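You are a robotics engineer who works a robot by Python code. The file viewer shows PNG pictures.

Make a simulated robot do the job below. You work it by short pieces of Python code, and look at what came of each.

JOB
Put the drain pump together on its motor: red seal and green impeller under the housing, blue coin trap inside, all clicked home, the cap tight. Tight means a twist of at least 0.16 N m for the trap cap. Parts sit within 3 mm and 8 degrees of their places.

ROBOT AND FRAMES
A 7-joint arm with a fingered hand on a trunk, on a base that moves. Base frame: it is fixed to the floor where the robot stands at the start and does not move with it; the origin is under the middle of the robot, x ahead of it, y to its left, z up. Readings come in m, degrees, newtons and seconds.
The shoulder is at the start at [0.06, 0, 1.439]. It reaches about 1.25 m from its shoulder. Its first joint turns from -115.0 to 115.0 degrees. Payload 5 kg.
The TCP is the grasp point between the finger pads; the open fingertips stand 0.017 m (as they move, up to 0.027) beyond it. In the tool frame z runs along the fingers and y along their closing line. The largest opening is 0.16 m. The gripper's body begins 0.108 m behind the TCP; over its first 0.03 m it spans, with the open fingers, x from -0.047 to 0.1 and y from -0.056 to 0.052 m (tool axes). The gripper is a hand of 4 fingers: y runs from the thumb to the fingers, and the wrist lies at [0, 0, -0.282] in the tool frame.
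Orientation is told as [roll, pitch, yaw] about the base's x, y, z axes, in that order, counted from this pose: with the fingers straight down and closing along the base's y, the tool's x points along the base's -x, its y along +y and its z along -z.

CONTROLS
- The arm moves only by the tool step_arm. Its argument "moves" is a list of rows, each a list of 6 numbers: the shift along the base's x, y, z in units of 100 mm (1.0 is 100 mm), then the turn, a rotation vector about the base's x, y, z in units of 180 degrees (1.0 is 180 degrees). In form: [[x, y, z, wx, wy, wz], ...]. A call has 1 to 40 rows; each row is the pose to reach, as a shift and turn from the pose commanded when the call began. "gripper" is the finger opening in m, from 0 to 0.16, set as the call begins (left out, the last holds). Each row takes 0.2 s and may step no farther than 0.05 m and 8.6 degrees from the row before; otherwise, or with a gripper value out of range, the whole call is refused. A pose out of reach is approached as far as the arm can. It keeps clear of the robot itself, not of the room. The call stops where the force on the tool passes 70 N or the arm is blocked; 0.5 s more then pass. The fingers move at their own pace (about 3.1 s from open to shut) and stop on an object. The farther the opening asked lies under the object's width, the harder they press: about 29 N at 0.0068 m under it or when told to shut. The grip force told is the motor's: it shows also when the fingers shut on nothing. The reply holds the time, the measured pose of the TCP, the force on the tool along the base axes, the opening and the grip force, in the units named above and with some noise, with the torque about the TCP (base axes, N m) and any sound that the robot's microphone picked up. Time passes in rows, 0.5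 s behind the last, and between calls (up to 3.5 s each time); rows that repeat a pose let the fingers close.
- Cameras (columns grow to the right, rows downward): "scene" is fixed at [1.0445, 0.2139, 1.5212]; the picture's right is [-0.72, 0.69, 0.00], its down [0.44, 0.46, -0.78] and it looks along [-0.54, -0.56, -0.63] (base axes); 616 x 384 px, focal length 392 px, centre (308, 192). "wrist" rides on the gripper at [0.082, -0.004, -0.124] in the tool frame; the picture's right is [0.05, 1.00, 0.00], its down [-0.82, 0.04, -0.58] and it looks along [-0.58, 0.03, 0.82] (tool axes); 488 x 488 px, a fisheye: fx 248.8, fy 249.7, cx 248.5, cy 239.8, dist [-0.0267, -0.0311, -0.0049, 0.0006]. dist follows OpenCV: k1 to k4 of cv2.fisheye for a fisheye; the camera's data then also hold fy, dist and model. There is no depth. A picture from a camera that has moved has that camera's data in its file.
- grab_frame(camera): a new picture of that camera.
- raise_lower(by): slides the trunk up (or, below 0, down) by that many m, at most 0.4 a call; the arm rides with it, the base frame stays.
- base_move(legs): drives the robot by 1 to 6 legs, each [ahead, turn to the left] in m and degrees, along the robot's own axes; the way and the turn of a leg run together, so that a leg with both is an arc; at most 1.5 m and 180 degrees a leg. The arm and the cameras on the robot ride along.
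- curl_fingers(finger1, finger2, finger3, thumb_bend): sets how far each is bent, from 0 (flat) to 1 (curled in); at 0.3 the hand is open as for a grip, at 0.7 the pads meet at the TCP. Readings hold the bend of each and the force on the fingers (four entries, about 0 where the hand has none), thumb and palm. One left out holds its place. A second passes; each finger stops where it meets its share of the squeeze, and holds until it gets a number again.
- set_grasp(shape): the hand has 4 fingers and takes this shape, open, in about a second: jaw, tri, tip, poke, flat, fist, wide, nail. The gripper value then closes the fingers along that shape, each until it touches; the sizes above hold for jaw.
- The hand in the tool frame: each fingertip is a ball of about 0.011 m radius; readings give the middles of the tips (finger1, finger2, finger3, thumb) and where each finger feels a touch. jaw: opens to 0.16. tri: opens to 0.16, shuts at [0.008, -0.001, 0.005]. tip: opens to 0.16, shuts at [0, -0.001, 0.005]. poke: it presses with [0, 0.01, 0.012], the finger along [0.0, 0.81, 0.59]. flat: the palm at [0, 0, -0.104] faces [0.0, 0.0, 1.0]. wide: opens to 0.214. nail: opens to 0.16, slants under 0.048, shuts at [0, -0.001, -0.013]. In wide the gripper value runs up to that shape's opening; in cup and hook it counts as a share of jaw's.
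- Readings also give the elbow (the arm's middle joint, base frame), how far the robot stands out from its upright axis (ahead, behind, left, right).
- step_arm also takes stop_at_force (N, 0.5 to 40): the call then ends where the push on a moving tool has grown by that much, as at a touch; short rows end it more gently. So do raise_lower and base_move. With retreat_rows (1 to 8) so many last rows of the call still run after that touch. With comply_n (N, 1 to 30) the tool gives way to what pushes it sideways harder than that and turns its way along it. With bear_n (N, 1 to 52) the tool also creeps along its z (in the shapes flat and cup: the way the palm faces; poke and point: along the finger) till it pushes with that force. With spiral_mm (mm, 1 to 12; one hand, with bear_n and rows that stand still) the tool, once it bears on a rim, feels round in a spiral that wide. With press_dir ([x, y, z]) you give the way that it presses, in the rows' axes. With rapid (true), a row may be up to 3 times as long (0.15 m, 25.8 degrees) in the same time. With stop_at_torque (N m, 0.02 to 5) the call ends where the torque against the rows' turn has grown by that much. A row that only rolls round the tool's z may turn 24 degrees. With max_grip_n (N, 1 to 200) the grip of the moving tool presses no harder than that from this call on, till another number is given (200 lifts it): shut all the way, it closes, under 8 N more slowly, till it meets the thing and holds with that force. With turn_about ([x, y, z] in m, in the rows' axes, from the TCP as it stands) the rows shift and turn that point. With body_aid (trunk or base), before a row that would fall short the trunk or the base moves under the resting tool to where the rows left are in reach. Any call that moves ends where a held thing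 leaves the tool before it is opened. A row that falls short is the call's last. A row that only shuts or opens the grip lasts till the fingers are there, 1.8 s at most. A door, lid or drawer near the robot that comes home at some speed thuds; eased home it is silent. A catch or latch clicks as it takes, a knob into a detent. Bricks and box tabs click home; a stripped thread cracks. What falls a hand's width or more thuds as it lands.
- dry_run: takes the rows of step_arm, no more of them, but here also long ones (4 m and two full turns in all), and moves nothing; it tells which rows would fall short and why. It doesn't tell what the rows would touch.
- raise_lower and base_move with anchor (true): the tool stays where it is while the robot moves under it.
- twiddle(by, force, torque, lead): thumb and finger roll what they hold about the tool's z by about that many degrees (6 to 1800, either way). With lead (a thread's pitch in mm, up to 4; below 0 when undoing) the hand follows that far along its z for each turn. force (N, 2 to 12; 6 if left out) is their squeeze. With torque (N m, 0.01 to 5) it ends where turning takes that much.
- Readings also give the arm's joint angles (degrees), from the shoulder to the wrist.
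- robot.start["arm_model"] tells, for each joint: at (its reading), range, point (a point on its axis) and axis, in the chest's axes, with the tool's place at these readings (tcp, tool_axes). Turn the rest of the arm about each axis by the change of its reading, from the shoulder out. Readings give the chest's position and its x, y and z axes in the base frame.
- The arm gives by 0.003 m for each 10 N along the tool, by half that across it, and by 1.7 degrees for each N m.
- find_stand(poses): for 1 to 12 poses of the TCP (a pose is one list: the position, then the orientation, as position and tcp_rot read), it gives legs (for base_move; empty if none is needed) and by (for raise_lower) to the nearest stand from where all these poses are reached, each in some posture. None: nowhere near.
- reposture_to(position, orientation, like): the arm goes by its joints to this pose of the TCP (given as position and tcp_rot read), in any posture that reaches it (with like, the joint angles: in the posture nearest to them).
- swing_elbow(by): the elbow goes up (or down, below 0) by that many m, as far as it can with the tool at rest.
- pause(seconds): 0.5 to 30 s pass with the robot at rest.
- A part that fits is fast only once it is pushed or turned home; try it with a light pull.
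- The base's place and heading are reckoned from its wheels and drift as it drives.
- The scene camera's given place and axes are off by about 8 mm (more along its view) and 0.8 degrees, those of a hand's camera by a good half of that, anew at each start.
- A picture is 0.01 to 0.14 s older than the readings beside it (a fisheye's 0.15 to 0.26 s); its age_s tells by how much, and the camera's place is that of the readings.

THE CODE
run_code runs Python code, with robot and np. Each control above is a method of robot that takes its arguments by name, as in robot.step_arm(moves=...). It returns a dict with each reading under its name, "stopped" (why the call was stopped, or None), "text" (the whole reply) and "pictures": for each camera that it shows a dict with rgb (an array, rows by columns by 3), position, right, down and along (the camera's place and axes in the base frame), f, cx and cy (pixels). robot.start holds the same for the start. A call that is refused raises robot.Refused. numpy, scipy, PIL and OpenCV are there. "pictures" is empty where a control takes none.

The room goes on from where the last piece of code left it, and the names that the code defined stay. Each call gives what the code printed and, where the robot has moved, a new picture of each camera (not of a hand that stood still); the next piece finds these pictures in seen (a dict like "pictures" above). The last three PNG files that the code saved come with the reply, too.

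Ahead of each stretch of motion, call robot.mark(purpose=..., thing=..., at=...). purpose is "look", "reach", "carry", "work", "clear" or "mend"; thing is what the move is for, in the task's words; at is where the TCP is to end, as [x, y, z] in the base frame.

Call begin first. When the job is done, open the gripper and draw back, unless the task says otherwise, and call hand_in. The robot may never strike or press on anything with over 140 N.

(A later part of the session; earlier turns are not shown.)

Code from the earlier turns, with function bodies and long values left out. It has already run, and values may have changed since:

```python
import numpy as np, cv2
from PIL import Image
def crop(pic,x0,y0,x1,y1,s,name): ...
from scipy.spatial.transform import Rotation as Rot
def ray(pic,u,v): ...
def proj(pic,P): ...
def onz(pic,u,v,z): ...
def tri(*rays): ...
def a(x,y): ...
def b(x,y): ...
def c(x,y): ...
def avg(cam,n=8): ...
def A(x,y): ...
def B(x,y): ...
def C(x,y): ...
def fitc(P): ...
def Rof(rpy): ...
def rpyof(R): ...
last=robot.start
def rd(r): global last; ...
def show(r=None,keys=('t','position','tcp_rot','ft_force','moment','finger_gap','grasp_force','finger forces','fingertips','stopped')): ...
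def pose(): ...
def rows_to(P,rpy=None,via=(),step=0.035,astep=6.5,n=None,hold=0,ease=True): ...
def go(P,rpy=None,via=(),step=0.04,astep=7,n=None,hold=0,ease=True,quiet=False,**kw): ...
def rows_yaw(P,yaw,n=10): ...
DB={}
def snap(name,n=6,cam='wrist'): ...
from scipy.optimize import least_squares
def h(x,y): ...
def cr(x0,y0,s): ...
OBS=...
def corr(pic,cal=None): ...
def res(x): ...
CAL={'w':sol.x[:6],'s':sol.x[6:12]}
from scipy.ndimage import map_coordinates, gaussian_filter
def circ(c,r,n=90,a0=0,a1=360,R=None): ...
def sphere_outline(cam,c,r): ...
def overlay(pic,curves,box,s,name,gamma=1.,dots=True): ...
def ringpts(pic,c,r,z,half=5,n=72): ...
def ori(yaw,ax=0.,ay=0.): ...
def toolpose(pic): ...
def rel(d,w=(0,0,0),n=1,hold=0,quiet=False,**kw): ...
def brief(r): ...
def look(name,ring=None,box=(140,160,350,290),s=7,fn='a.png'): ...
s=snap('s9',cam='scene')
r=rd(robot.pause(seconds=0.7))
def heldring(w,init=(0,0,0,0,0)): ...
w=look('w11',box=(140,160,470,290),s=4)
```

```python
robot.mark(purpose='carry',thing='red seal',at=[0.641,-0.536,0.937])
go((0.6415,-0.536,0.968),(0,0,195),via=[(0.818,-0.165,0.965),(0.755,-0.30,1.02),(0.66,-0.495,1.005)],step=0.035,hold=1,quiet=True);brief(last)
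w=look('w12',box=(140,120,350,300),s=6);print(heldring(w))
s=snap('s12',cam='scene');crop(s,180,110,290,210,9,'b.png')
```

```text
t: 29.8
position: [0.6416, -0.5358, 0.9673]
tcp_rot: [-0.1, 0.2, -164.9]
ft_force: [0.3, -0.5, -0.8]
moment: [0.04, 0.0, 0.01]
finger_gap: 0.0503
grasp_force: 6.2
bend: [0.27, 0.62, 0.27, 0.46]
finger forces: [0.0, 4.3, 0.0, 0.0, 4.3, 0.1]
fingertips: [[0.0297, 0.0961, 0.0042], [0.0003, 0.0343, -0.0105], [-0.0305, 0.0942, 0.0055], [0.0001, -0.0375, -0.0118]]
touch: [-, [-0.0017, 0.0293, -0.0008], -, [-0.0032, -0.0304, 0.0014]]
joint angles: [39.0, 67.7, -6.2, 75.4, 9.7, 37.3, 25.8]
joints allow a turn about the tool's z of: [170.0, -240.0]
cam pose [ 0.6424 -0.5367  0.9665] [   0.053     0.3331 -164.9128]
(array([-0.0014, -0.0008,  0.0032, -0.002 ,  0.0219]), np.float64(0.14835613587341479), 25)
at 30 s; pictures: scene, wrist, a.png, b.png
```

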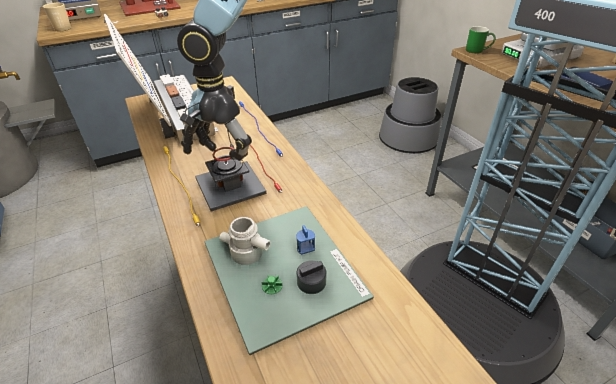

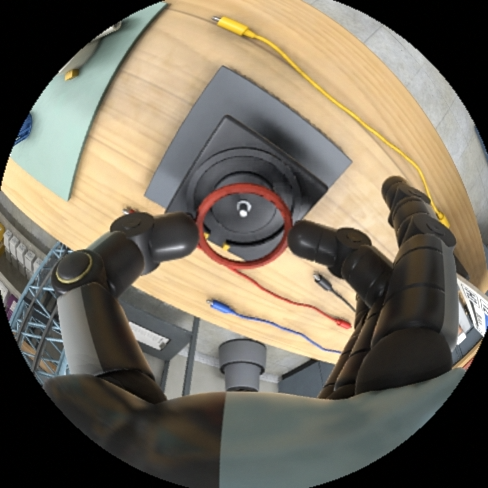

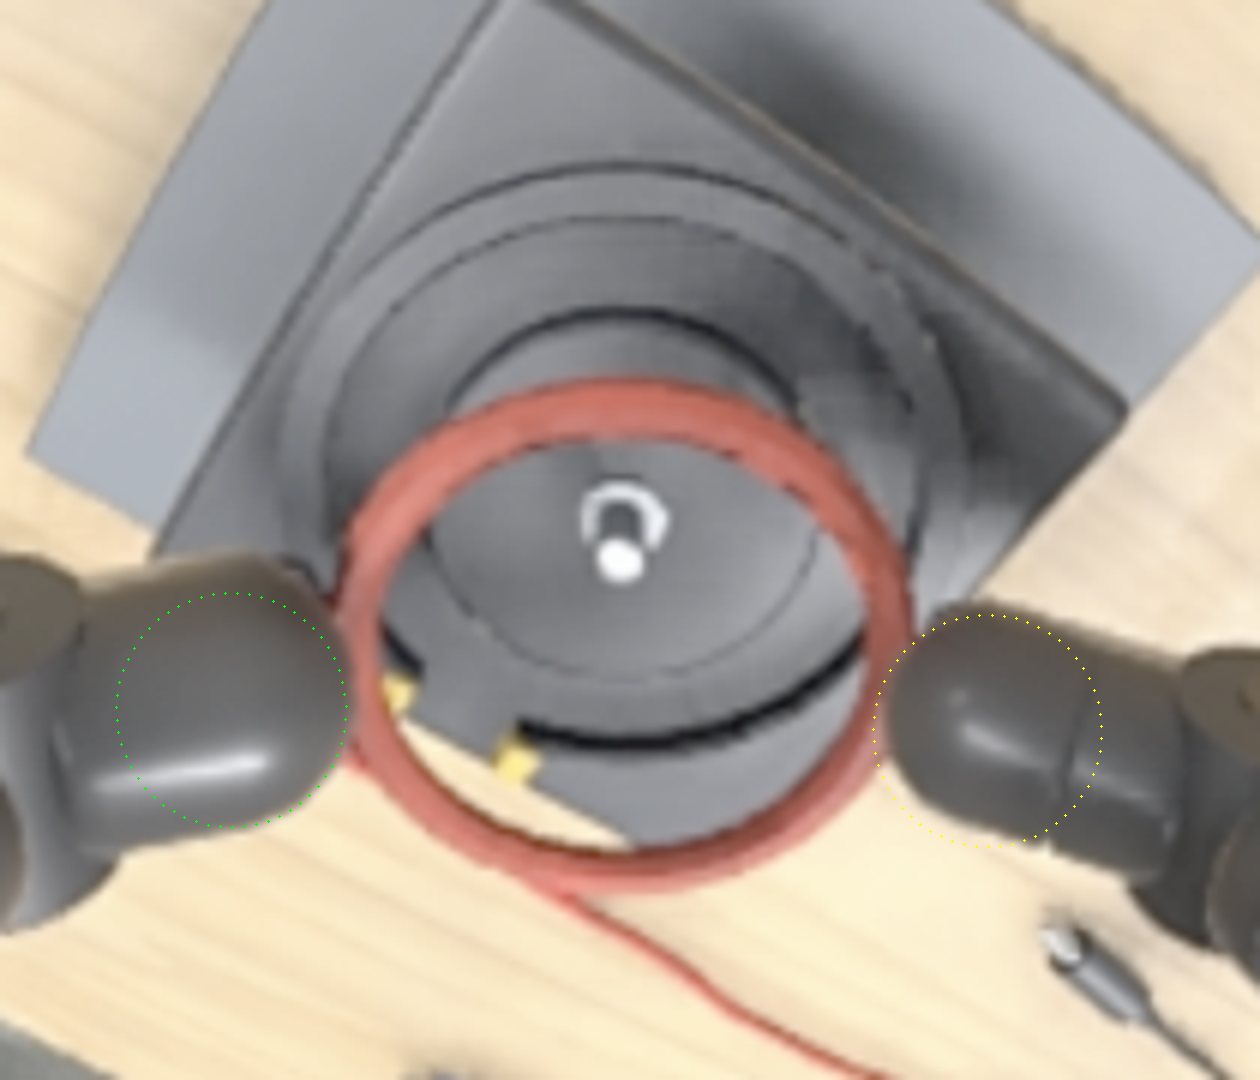

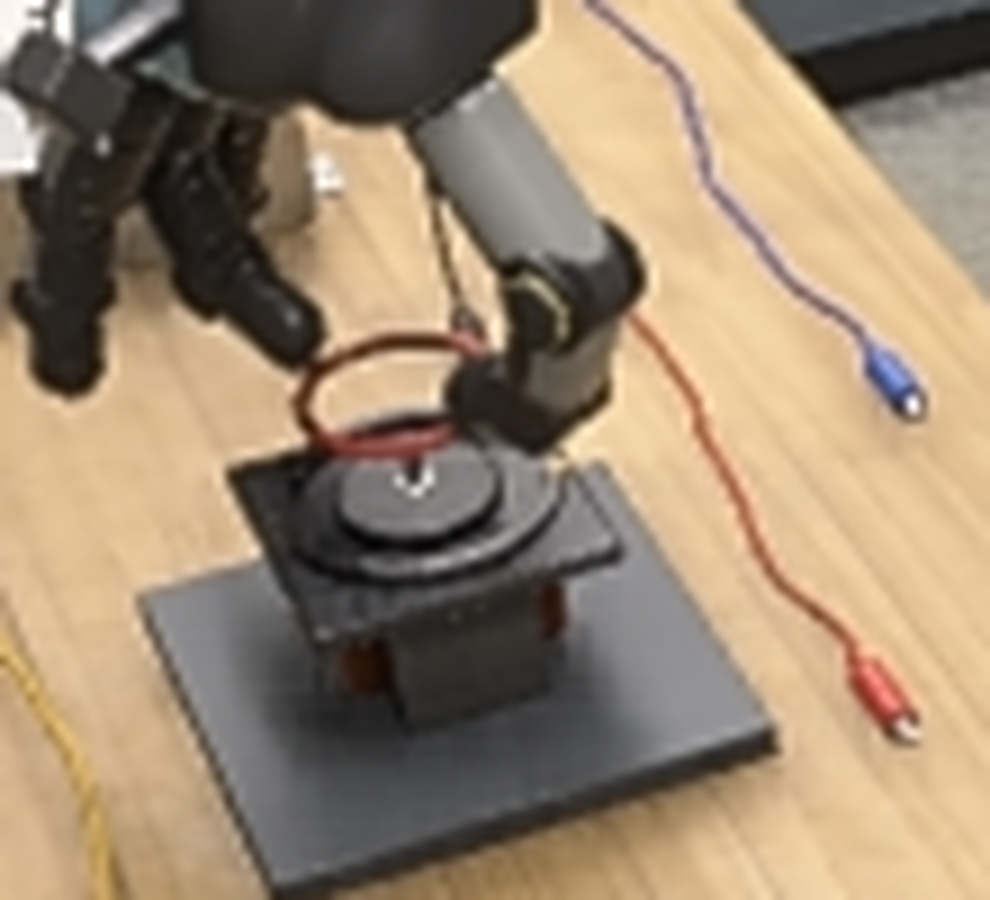

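```python
m12=cr(140,120,6)
OBS['shaft']['w12']=m12(620,561)
OBS['post1']['w12']=m12(517,766)
OBS['fl_f-']['w12']=m12(1124,412)
OBS['pl_n+']['w12']=m12(27,455)
OBS['pl_f+']['w12']=(222.3,65.5)
OBS['pl_f-']['w12']=(352.0,162.6)
OBS['matB']['w12']=(70.2,198.5)
crop(DB['w12'],135,55,365,285,5,'a.png')
im=DB['w12']['rgb'];g=(255*(im/255.)**0.7).astype(np.uint8)
Image.fromarray(g).crop((180,140,310,270)).resize((1300,1300),Image.BICUBIC).save('b.png')
im=DB['w1']['rgb'];g=(255*(im/255.)**0.7).astype(np.uint8)
Image.fromarray(g).crop((125,120,225,220)).resize((1200,1200),Image.BICUBIC).save('c.png')
```

```text
at 30 s; pictures: a.png, b.png, c.png
```

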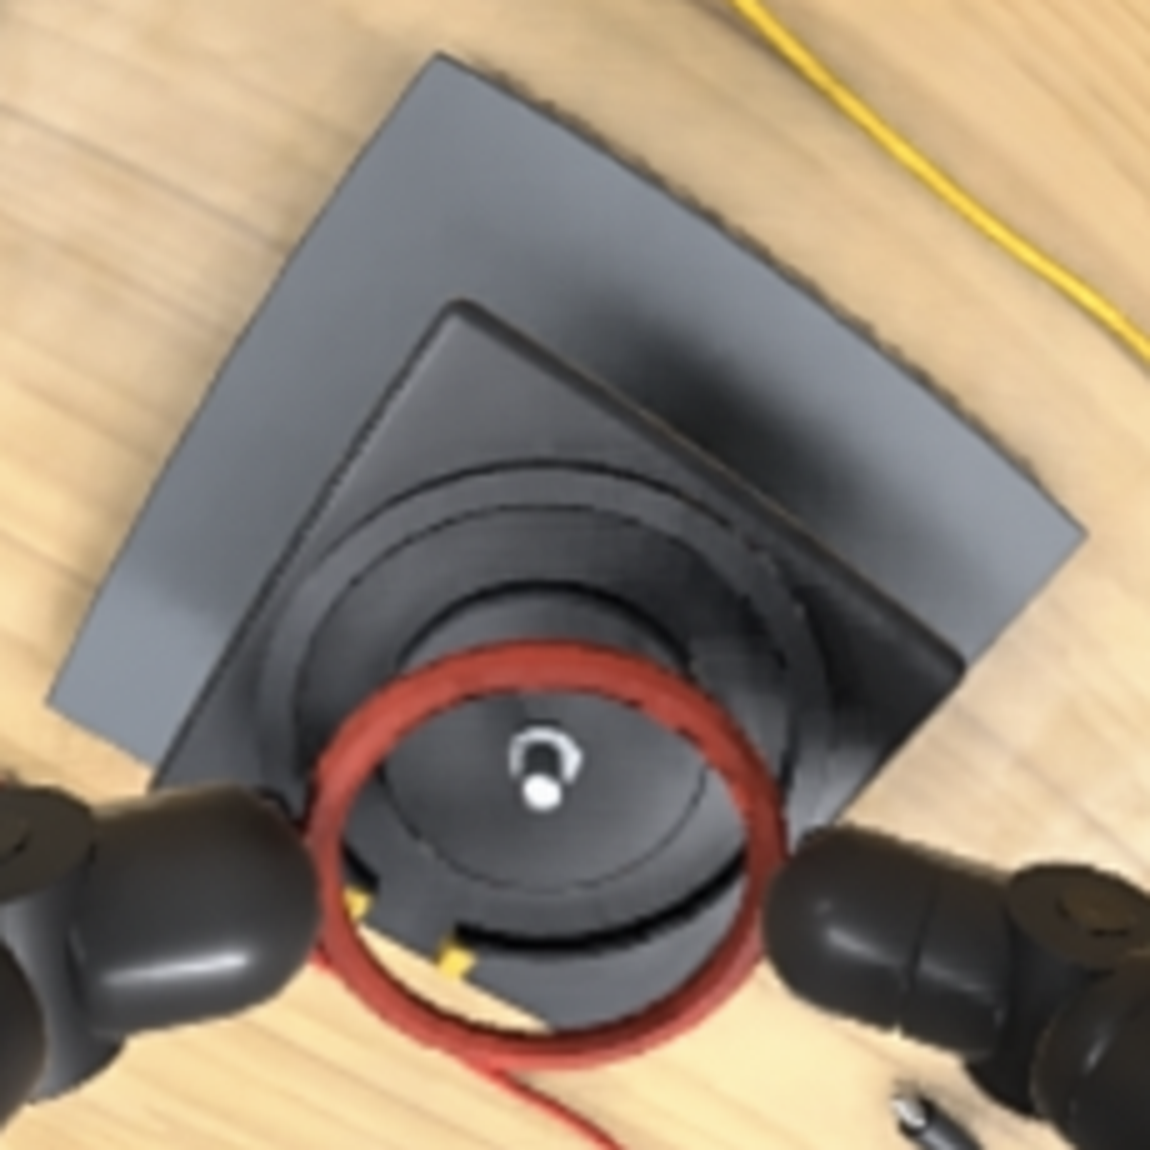

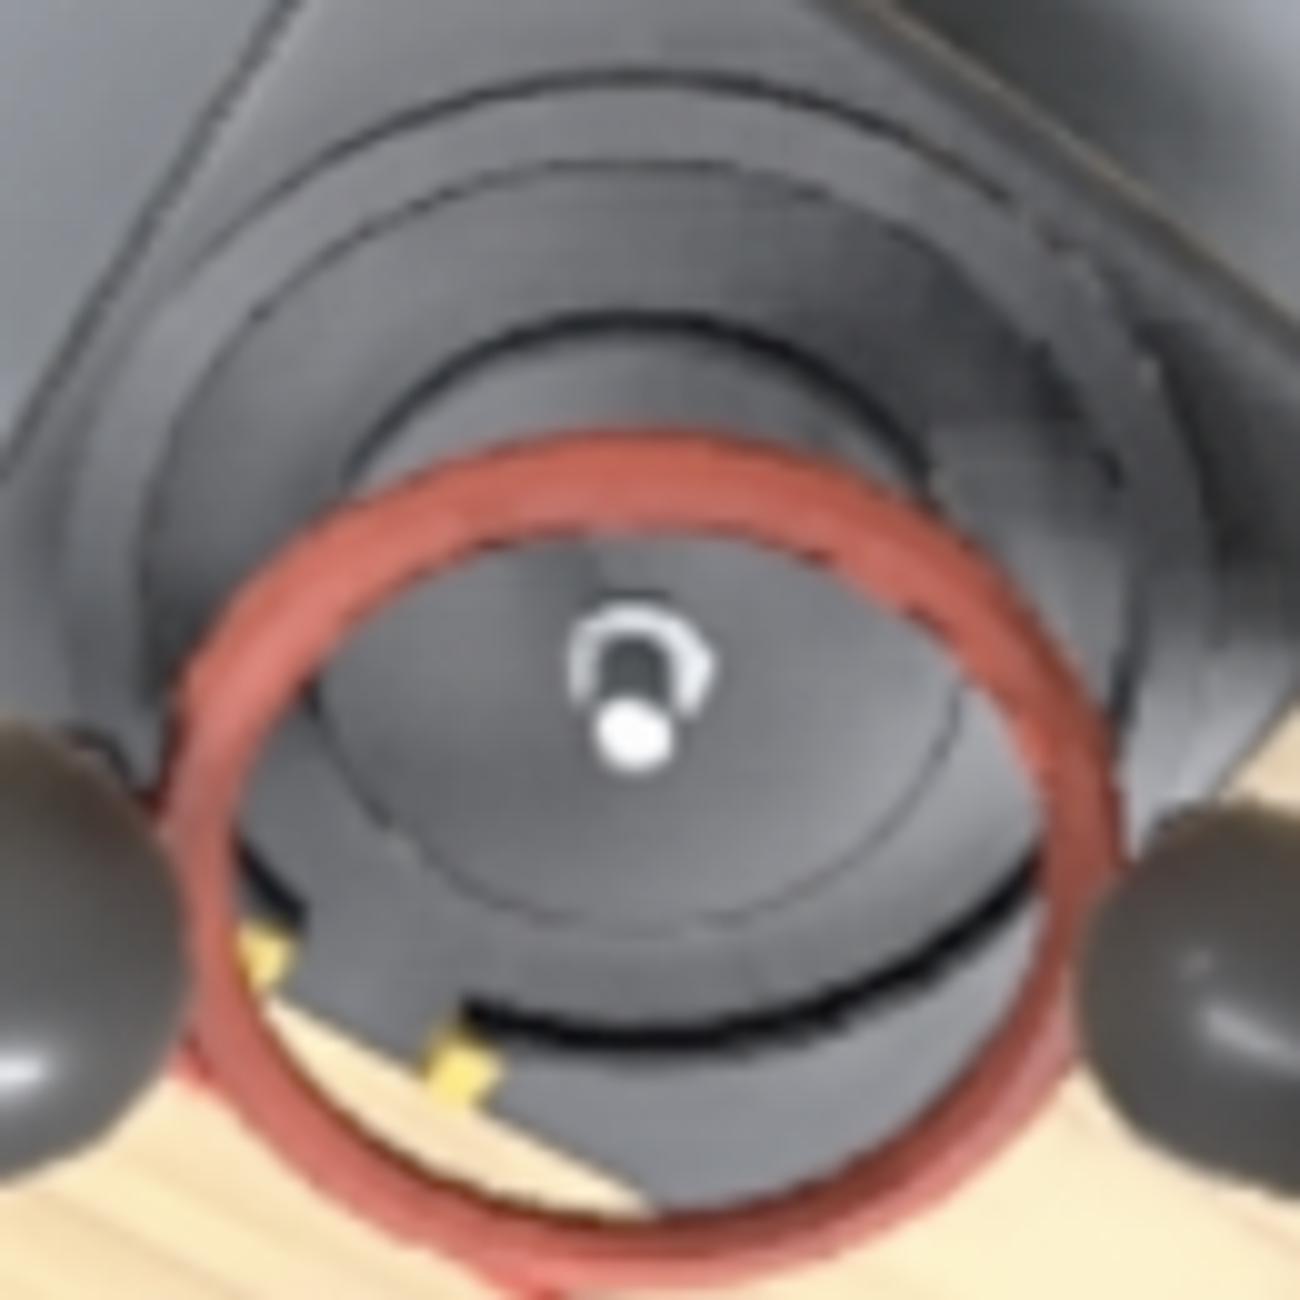

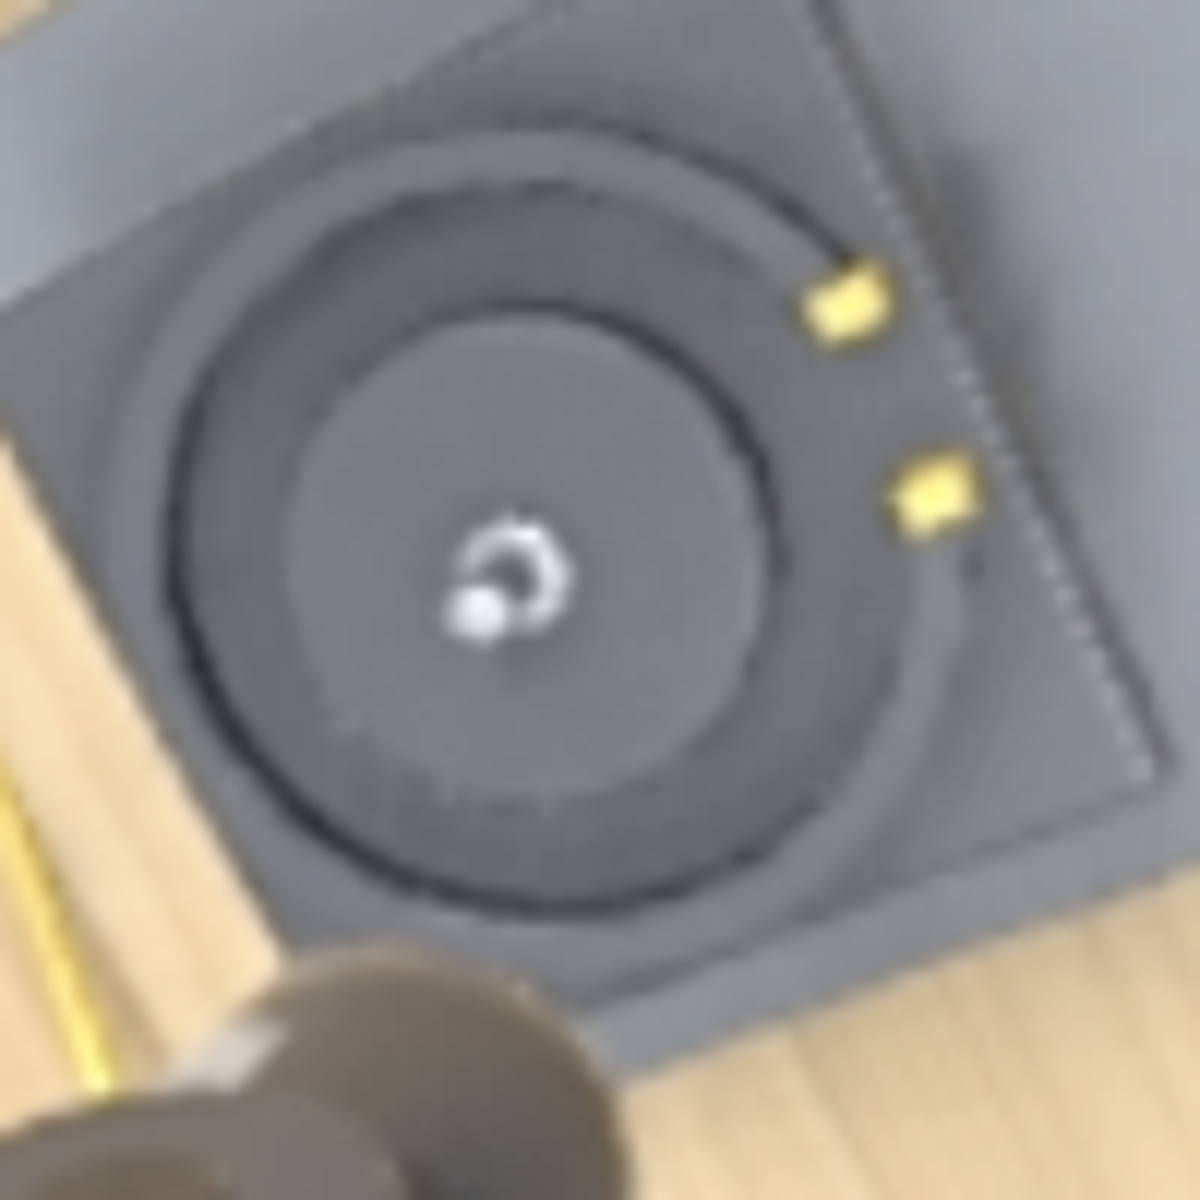

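```python
a12=cr(135,55,5);b12=cr(180,140,10);c1=cr(125,120,12)
OBS['shaft']['w12']=b12(633,736);OBS['shaft']['w1']=c1(478,614)
OBS['post1']['w12']=b12(462,1077);OBS['post1']['w1']=c1(846,308);OBS['post2']['w1']=c1(932,498)
OBS['pl_f+']['w12']=a12(440,58);OBS['pl_f-']['w12']=a12(1086,535);OBS['pl_n+']['w12']=a12(47,703)
OBS['fl_f-']['w12']=a12(960,672)
OBS['fl_f+']={'s0':C(243,572),'w0':c(358,462),'w12':a12(457,312)}
OBS['collar']={'s0':C(415,292),'w12':b12(640,665),'w1':c1(514,574)}
del OBS['matB']['w12']
CIR={'boss':{'w12':[b12(*q) for q in[(635,336),(500,368),(400,440),(780,368),(880,440),(322,715),(370,815),(500,908),(640,935),(790,900),(900,820),(958,715)]],
             'w1':[c1(*q) for q in[(530,318),(660,362),(745,460),(765,560),(690,745),(540,800),(360,730),(290,560),(340,400)]]},
     'wall_in':{'w12':[b12(*q) for q in[(635,158),(400,220),(250,322),(160,460),(140,600),(870,205),(1060,360),(1135,600),(640,1058),(850,1012),(1000,920)]],
             'w1':[c1(*q) for q in[(540,182),(340,240),(200,390),(165,560),(250,790),(420,900),(570,922),(780,850),(880,720),(700,218)]]},
     'wall_out':{'w12':[b12(*q) for q in[(635,88),(400,140),(850,122),(1000,205),(70,560),(1205,560)]]},
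     'boss_bot':{'w12':[b12(*q) for q in[(635,310),(500,342),(780,338)]]},
     'wall_bot':{'w12':[b12(*q) for q in[(640,1025),(850,983),(1000,892)]]}}
def BA(OBS,views,sig_p=0.0007,sig_r=0.002,extra=None,ex0=()):
    names=list(OBS);nv=len(views)
    X0=np.array([tri(*[ray(corr(DB[v]),*uv) for v,uv in OBS[n].items()])[0] for n in names])
    def cams_of(x):
        out={'s0':corr(DB['s0'],{'s':x[6:12]})}
        for i,v in enumerate(views):
            d=x[12+6*i:18+6*i];pic=dict(DB[v]);P,_=toolpose(pic);Q=Rot.from_rotvec(d[3:]).as_matrix()
            pic['position']=P+d[:3]+Q@(pic['position']-P)
            for k in('right','down','along'):pic[k]=Q@pic[k]
            out[v]=corr(pic,{'w':x[:6]})
        return out
    o=12+6*nv
    def res(x):
        cams=cams_of(x);X=x[o:o+3*len(names)].reshape(-1,3);r=[]
        for n,P in zip(names,X):
            for v,uv in OBS[n].items(): r+=list((proj(cams[v],P)[0]-uv)/0.4)
        r+=list(x[:3]/0.004)+list(x[3:6]/0.008)+list(x[6:9]/0.008)+list(x[9:12]/0.014)
        r+=list((x[12:o].reshape(-1,6)/np.array([sig_p]*3+[sig_r]*3)).ravel())
        D=dict(zip(names,X))
        r+=[(D[k][2]-0.8685)/0.0007 for k in('matA','matB','matC','matD')]
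        if extra: r+=list(extra(cams,D,x[o+3*len(names):]))
        return np.array(r)
    s=least_squares(res,np.r_[CAL['w'],CAL['s'],np.zeros(6*nv),X0.ravel(),ex0],x_scale=0.01,loss='soft_l1')
    sd=np.sqrt(np.diag(np.linalg.inv(s.jac.T@s.jac)))
    return s,sd,dict(zip(names,s.x[o:o+3*len(names)].reshape(-1,3))),cams_of(s.x),s.x[o+3*len(names):]
def ex(cams,D,e):
    cx,cy,rb,zb,rw,zw,ro,zf=e;r=[]
    geo={'boss':(rb,zb),'wall_in':(rw,zw),'wall_out':(ro,zw),'boss_bot':(rb,zf),'wall_bot':(rw,zf)}
    for n,(rr,z) in geo.items():
        for v,L in CIR[n].items():
            for uv in L:
                P=onz(cams[v],*uv,z);r.append((np.hypot(P[0]-cx,P[1]-cy)-rr)/0.0004)
    for k in('shaft','collar'): r+=list((D[k][:2]-[cx,cy])/0.0002)
    for k in('fl_f-','fl_f+','fl_n+','fl_n-'): r.append((D[k][2]-zf)/0.001)
    # held/touched seal: contact midpoint in tool frame seen at w10
    return r
s,sd,D,cams,e=BA(OBS,['w0','w1','w2','w3','w12'],extra=ex,ex0=[.641,-.536,.023,.933,.036,.933,.040,.929])
print('cost',s.cost,len(s.fun));print(s.x[:12],sd[:12]);print(s.x[12:42].reshape(-1,6))
for k,v in D.items():print(k,v)
print('cx,cy,rb,zb,rw,zw,ro,zf',e,sd[-8:])
```

```text
cost 40.8556708609253 222
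[ 0.0012  0.004  -0.0001  0.0029  0.005   0.0025 -0.0007  0.0003  0.0004
 -0.0101 -0.0136  0.0087] [0.0009 0.001  0.0011 0.0024 0.0026 0.0024 0.004  0.0043 0.0032 0.0046
 0.0041 0.0037]
[[ 0.0003 -0.0001  0.0002 -0.0008 -0.0022 -0.0002]
 [-0.0004 -0.0001 -0.0004 -0.001   0.0045 -0.0008]
 [-0.0001  0.0002  0.0001  0.0006  0.0001 -0.0005]
 [ 0.0003 -0.     -0.     -0.     -0.0001  0.0002]
 [-0.0002  0.0001  0.0002 -0.0001 -0.0003  0.0018]]
matA [ 0.7996 -0.4041  0.8684]
matB [ 0.5543 -0.3294  0.8682]
matC [ 0.6414 -0.0421  0.8687]
matD [ 0.888  -0.1172  0.8687]
pl_n+ [ 0.5917 -0.444   0.8731]
pl_n- [ 0.5485 -0.5851  0.8718]
pl_f- [ 0.69   -0.628   0.8737]
pl_f+ [ 0.7327 -0.4864  0.8709]
shaft [ 0.6407 -0.5355  0.9489]
post1 [ 0.6018 -0.5335  0.937 ]
post2 [ 0.6071 -0.5158  0.9377]
hub [ 0.769  -0.2002  0.8914]
fl_f- [ 0.6698 -0.5905  0.9296]
fl_n+ [ 0.6106 -0.4815  0.9311]
fl_n- [ 0.5852 -0.5657  0.9302]
fl_f+ [ 0.6954 -0.5062  0.9303]
collar [ 0.6407 -0.5355  0.9382]
cx,cy,rb,zb,rw,zw,ro,zf [ 0.6406 -0.5355  0.0234  0.9362  0.0359  0.9352  0.0406  0.9305] [0.0006 0.0006 0.0002 0.0011 0.0002 0.0011 0.0003 0.0011]
at 30 s; pictures: none, as the robot has not moved
```

```python
CAL={'w':s.x[:6].copy(),'s':s.x[6:12].copy()}
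MOT=np.array([0.6406,-0.5355]);ZF=0.9305
print(heldring(DB['w11']),heldring(DB['w8']))
def fit_centre(w,sets,x0=None):
    cam=corr(w)
    def f(x):
        r=[]
        for (rr,z),L in sets:
            for uv in L:
                P=onz(cam,*uv,z+x[2]);r.append((np.hypot(P[0]-x[0],P[1]-x[1])-rr)/0.0003)
        return r
    s_=least_squares(f,[*MOT,0],x_scale=.001,loss='soft_l1');return s_.x,np.std(s_.fun)
x,_=fit_centre(DB['w12'],[((0.0234,0.9362),CIR['boss']['w12']),((0.0359,0.9352),CIR['wall_in']['w12'])]);print(x,_)
hr=heldring(DB['w11'])[0];P,R=toolpose(DB['w12']);ring=P+R@hr[:3];print('ring',ring,'delta',x[:2]-ring[:2],'height over boss',ring[2]-0.9362-x[2])
d=np.r_[x[:2]-ring[:2],-(ring[2]-0.9362-x[2]-0.007)]
rel(d,n=3,hold=2)
w=snap('w13');P,R=toolpose(w);print(P,rpyof(R))
overlay(w,[circ((*MOT,0.9362),0.0234),circ((*MOT,0.9352),0.0359),P+circ(hr[:3],0.027)@R.T],(170,150,320,290),9,'a.png',0.7)
```

```text
(array([-0.0018, -0.0012, -0.0018,  0.0138, -0.0259]), np.float64(0.15739059963655988), 50) (array([-0.0022, -0.0019, -0.0027,  0.0015, -0.02  ]), np.float64(0.16015348594445036), 50)
[ 0.6406 -0.5356 -0.0005] 0.9006351359937131
ring [ 0.6404 -0.536   0.9683] delta [0.0002 0.0004] height over boss 0.032565419979952104
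t: 31.0
position: [0.642, -0.5356, 0.9419]
tcp_rot: [0.0, 0.2, -164.9]
ft_force: [-0.6, -0.1, 0.2]
mean force: [0.11, -0.05, -0.16]
moment: [-0.02, 0.01, 0.01]
finger_gap: 0.0503
grasp_force: 6.0
bend: [0.27, 0.62, 0.27, 0.46]
finger forces: [0.0, 4.3, 0.1, 0.0, 4.2, 0.0]
fingertips: [[0.0297, 0.0961, 0.0042], [0.0003, 0.0343, -0.0105], [-0.0305, 0.0942, 0.0055], [0.0001, -0.0375, -0.0118]]
touch: [-, [-0.0024, 0.0288, -0.0004], -, [-0.0041, -0.0307, -0.0001]]
joint angles: [39.0, 70.0, -6.1, 74.2, 9.9, 36.1, 25.9]
joints allow a turn about the tool's z of: [170.0, -240.0]
[ 0.6438 -0.5337  0.9409] [   0.1877    0.3512 -164.877 ]
at 31 s; pictures: scene, wrist, a.png
```

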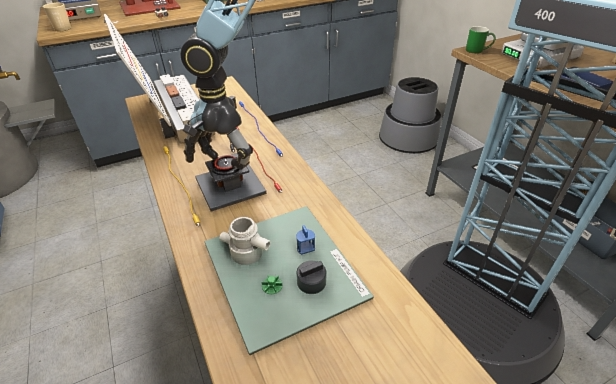

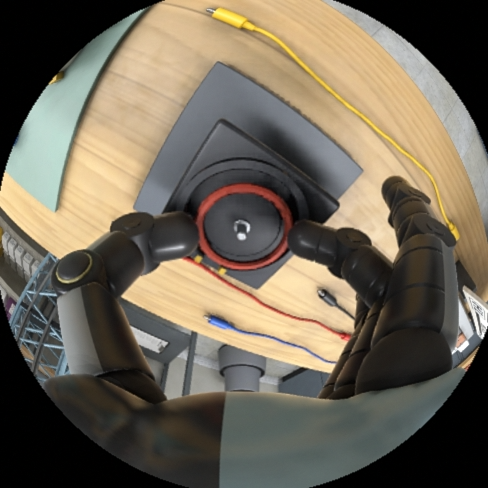

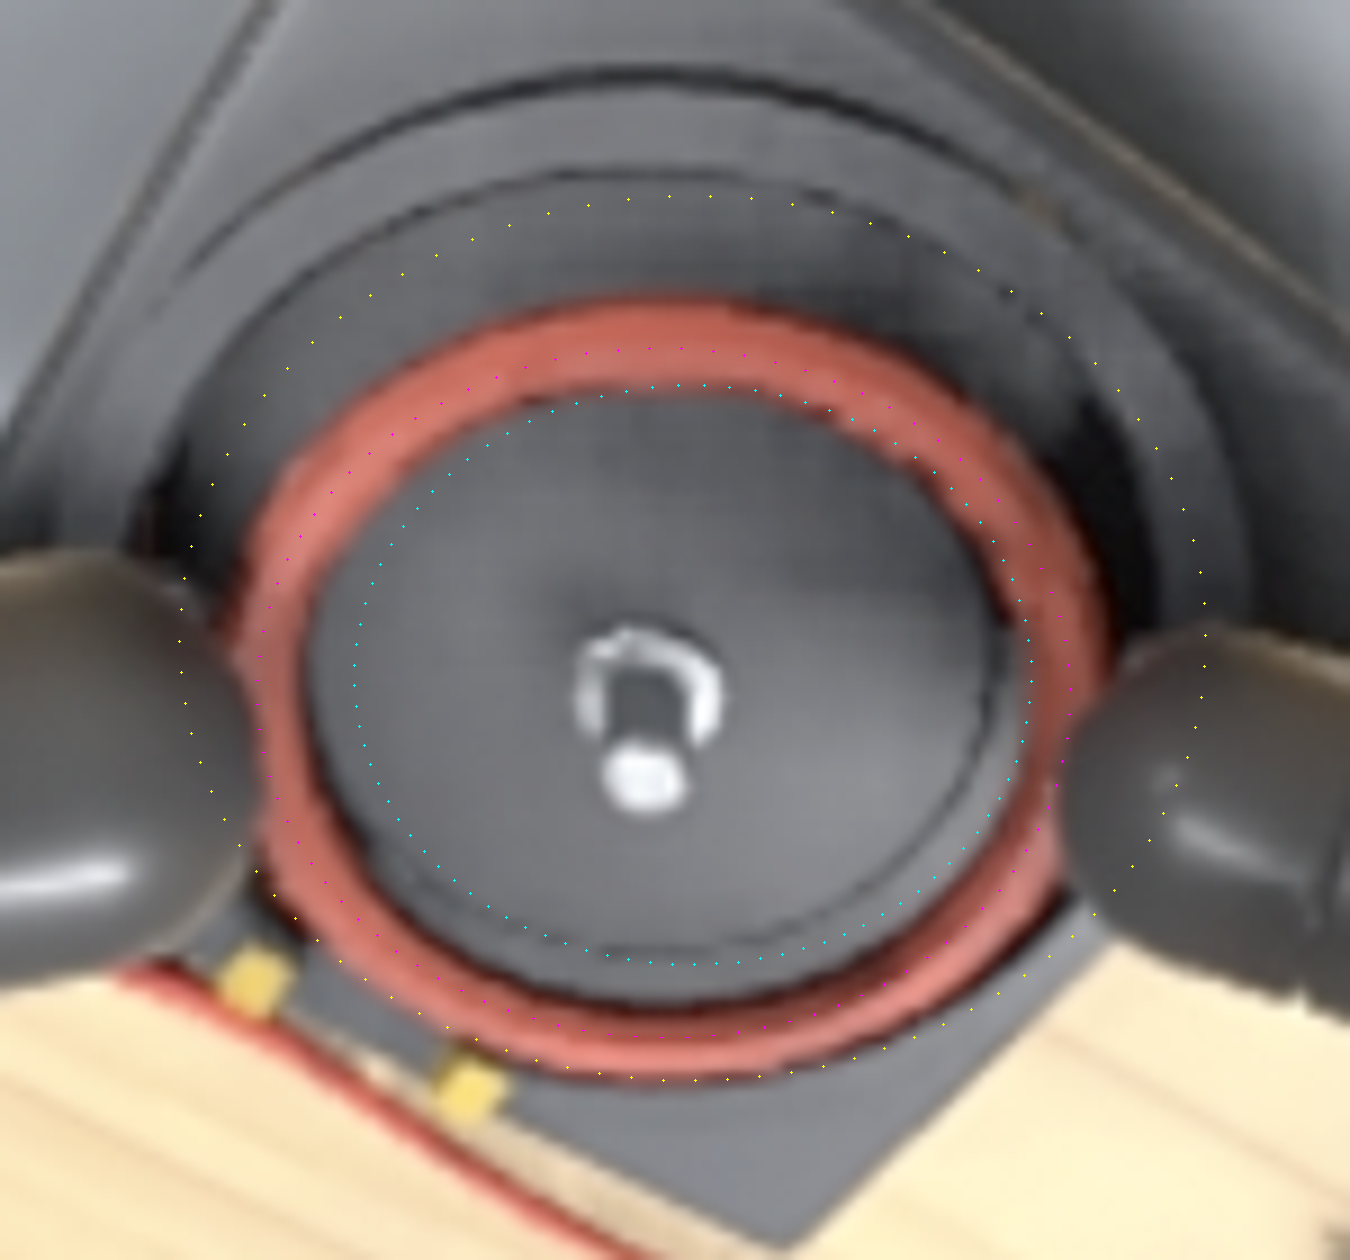

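```python
a13=cr(170,150,9)
w=DB['w13']
sets=[((0.0234,0.9362),[a13(*q) for q in[(420,880),(540,940),(660,952),(800,922),(900,860),(970,760),(990,680)]]),
      ((0.0359,0.9352),[a13(*q) for q in[(640,170),(420,212),(280,305),(170,440),(130,530),(850,200),(1010,295),(1130,460),(1160,580)]]),
      ((0.0406,0.9352),[a13(*q) for q in[(640,88),(400,132),(250,215),(850,110),(1200,380),(1250,560),(55,520)]])]
x,sd_=fit_centre(w,sets);print(x,sd_)
cam=corr(w);print('shaft',onz(cam,*a13(645,778),0.9489+x[2]),'collar',onz(cam,*a13(648,697),0.9382+x[2]))
P,R=toolpose(w);ring=P+R@hr[:3];print('ring',ring,'delta',x[:2]-ring[:2],'height over boss',ring[2]-0.9362-x[2], 'tool',R.T@np.r_[x[:2]-ring[:2],0])
```

```text
[ 0.6424 -0.5314  0.0024] 1.5938263254940213
shaft [ 0.6431 -0.5315  0.9513] collar [ 0.6424 -0.5318  0.9406]
ring [ 0.6417 -0.533   0.9427] delta [0.0007 0.0016] height over boss 0.004025953997670417 tool [ 0.0011 -0.0013  0.    ]
at 31 s; pictures: none, as the robot has not moved
```

```python
rows=[[0.007,0.015,-0.005,0,0,0]]+[[0.007,0.015,-0.005-0.02*i,0,0,0] for i in range(1,7)]
r=rd(robot.step_arm(moves=rows,stop_at_force=3));brief(r)
w=snap('w14');P,R=toolpose(w);print(P,rpyof(R))
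overlay(w,[P+circ(hr[:3],0.027)@R.T],(170,150,320,290),9,'a.png',0.7)
```

```text
t: 32.6
position: [0.6437, -0.5348, 0.9368]
tcp_rot: [-0.1, 0.2, -164.9]
ft_force: [-0.2, 1.0, 1.1]
moment: [0.04, -0.01, 0.01]
finger_gap: 0.05
grasp_force: 5.4
bend: [0.27, 0.62, 0.27, 0.46]
finger forces: [0.0, 4.1, 0.0, 0.0, 6.0, 0.0]
fingertips: [[0.0297, 0.0961, 0.0042], [0.0003, 0.0343, -0.0105], [-0.0305, 0.0942, 0.0055], [0.0001, -0.0375, -0.0118]]
touch: [-, [-0.0019, 0.0298, 0.0], -, [-0.0033, -0.0308, -0.0004]]
joint angles: [38.9, 70.5, -6.1, 73.7, 10.0, 36.1, 25.9]
joints allow a turn about the tool's z of: [170.0, -240.0]
stopped in row 6: the force on the tool changed by as much as was asked; the commanded pose now lies on the row's line, as far along as the tool got
STOP: stopped in row 6: the force on the tool changed by as much as was asked; the commanded pose now lies on the row's line, as far along as the tool got
[ 0.6436 -0.5323  0.9372] [   0.0331    0.2525 -165.0325]
at 33 s; pictures: scene, wrist, a.png
```

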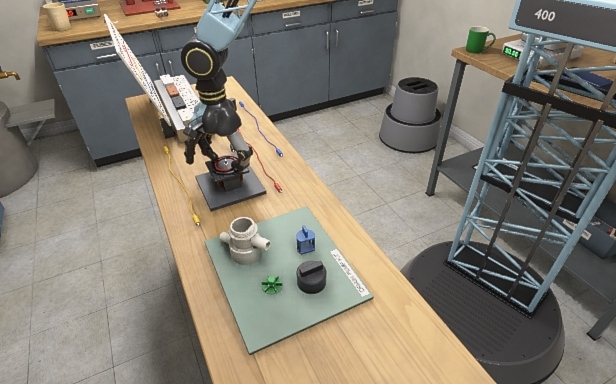

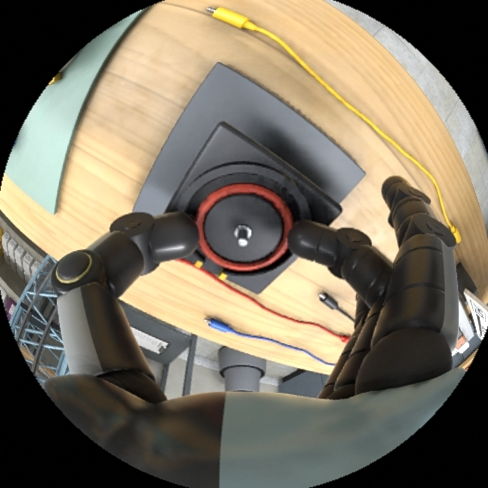

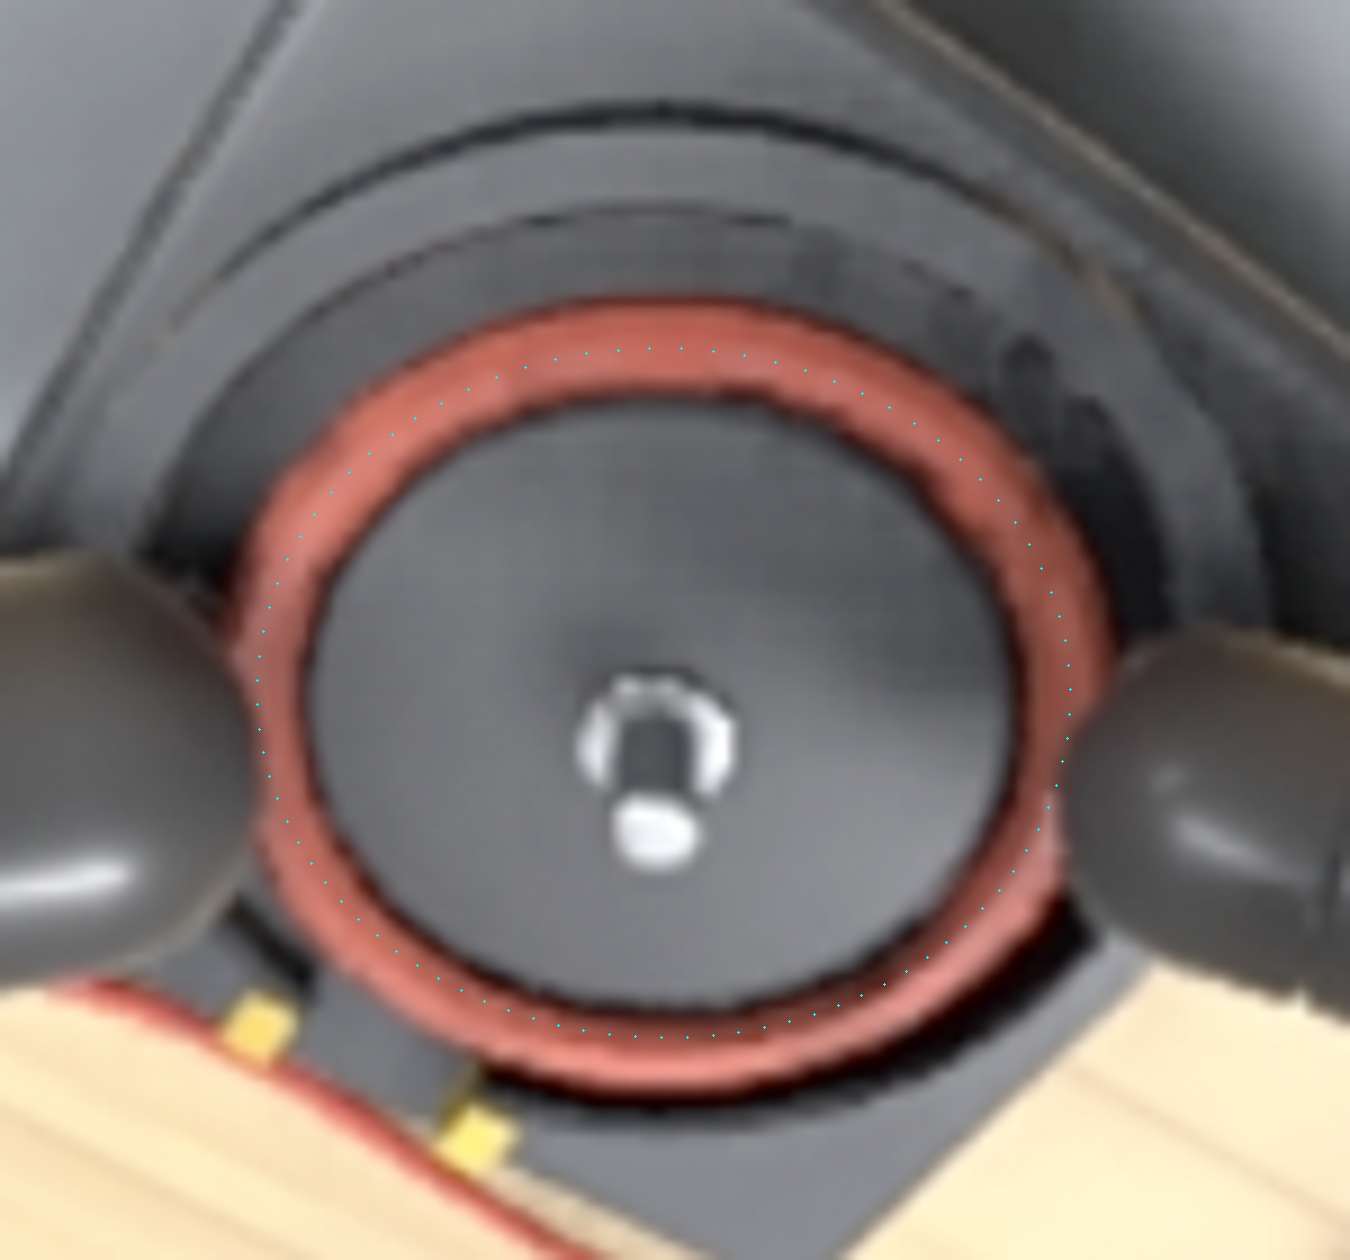

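```python
robot.mark(purpose='clear',thing='red seal',at=[0.643,-0.535,0.953])
rows=[[0,0,z,0,0,0] for z in(0.02,0.05,0.09,0.13,0.16,0.16)]
r=rd(robot.step_arm(moves=rows,gripper=0.056));brief(r)
w=snap('w15');P,R=toolpose(w);print(P,rpyof(R))
overlay(w,[],(170,140,320,280),9,'a.png',0.7)
s_=snap('s15',cam='scene');crop(s_,195,135,265,195,15,'b.png')
```

```text
t: 34.0
position: [0.6432, -0.535, 0.9525]
tcp_rot: [0.0, 0.2, -164.9]
ft_force: [0.3, 0.7, 0.8]
moment: [-0.01, 0.01, 0.01]
finger_gap: 0.0557
grasp_force: 0.1
bend: [0.02, 0.58, 0.02, 0.42]
finger forces: [0.0, 0.0, 0.0, 0.0, 0.0, 0.1]
fingertips: [[0.0301, 0.1235, -0.0136], [0.0, 0.0367, -0.0064], [-0.03, 0.1226, -0.0144], [-0.0006, -0.0408, -0.0081]]
joint angles: [38.8, 69.0, -6.2, 74.8, 9.9, 36.5, 25.9]
joints allow a turn about the tool's z of: [170.0, -240.0]
[ 0.6441 -0.5338  0.952 ] [   0.0959    0.3632 -165.0145]
at 34 s; pictures: scene, wrist, a.png, b.png
```

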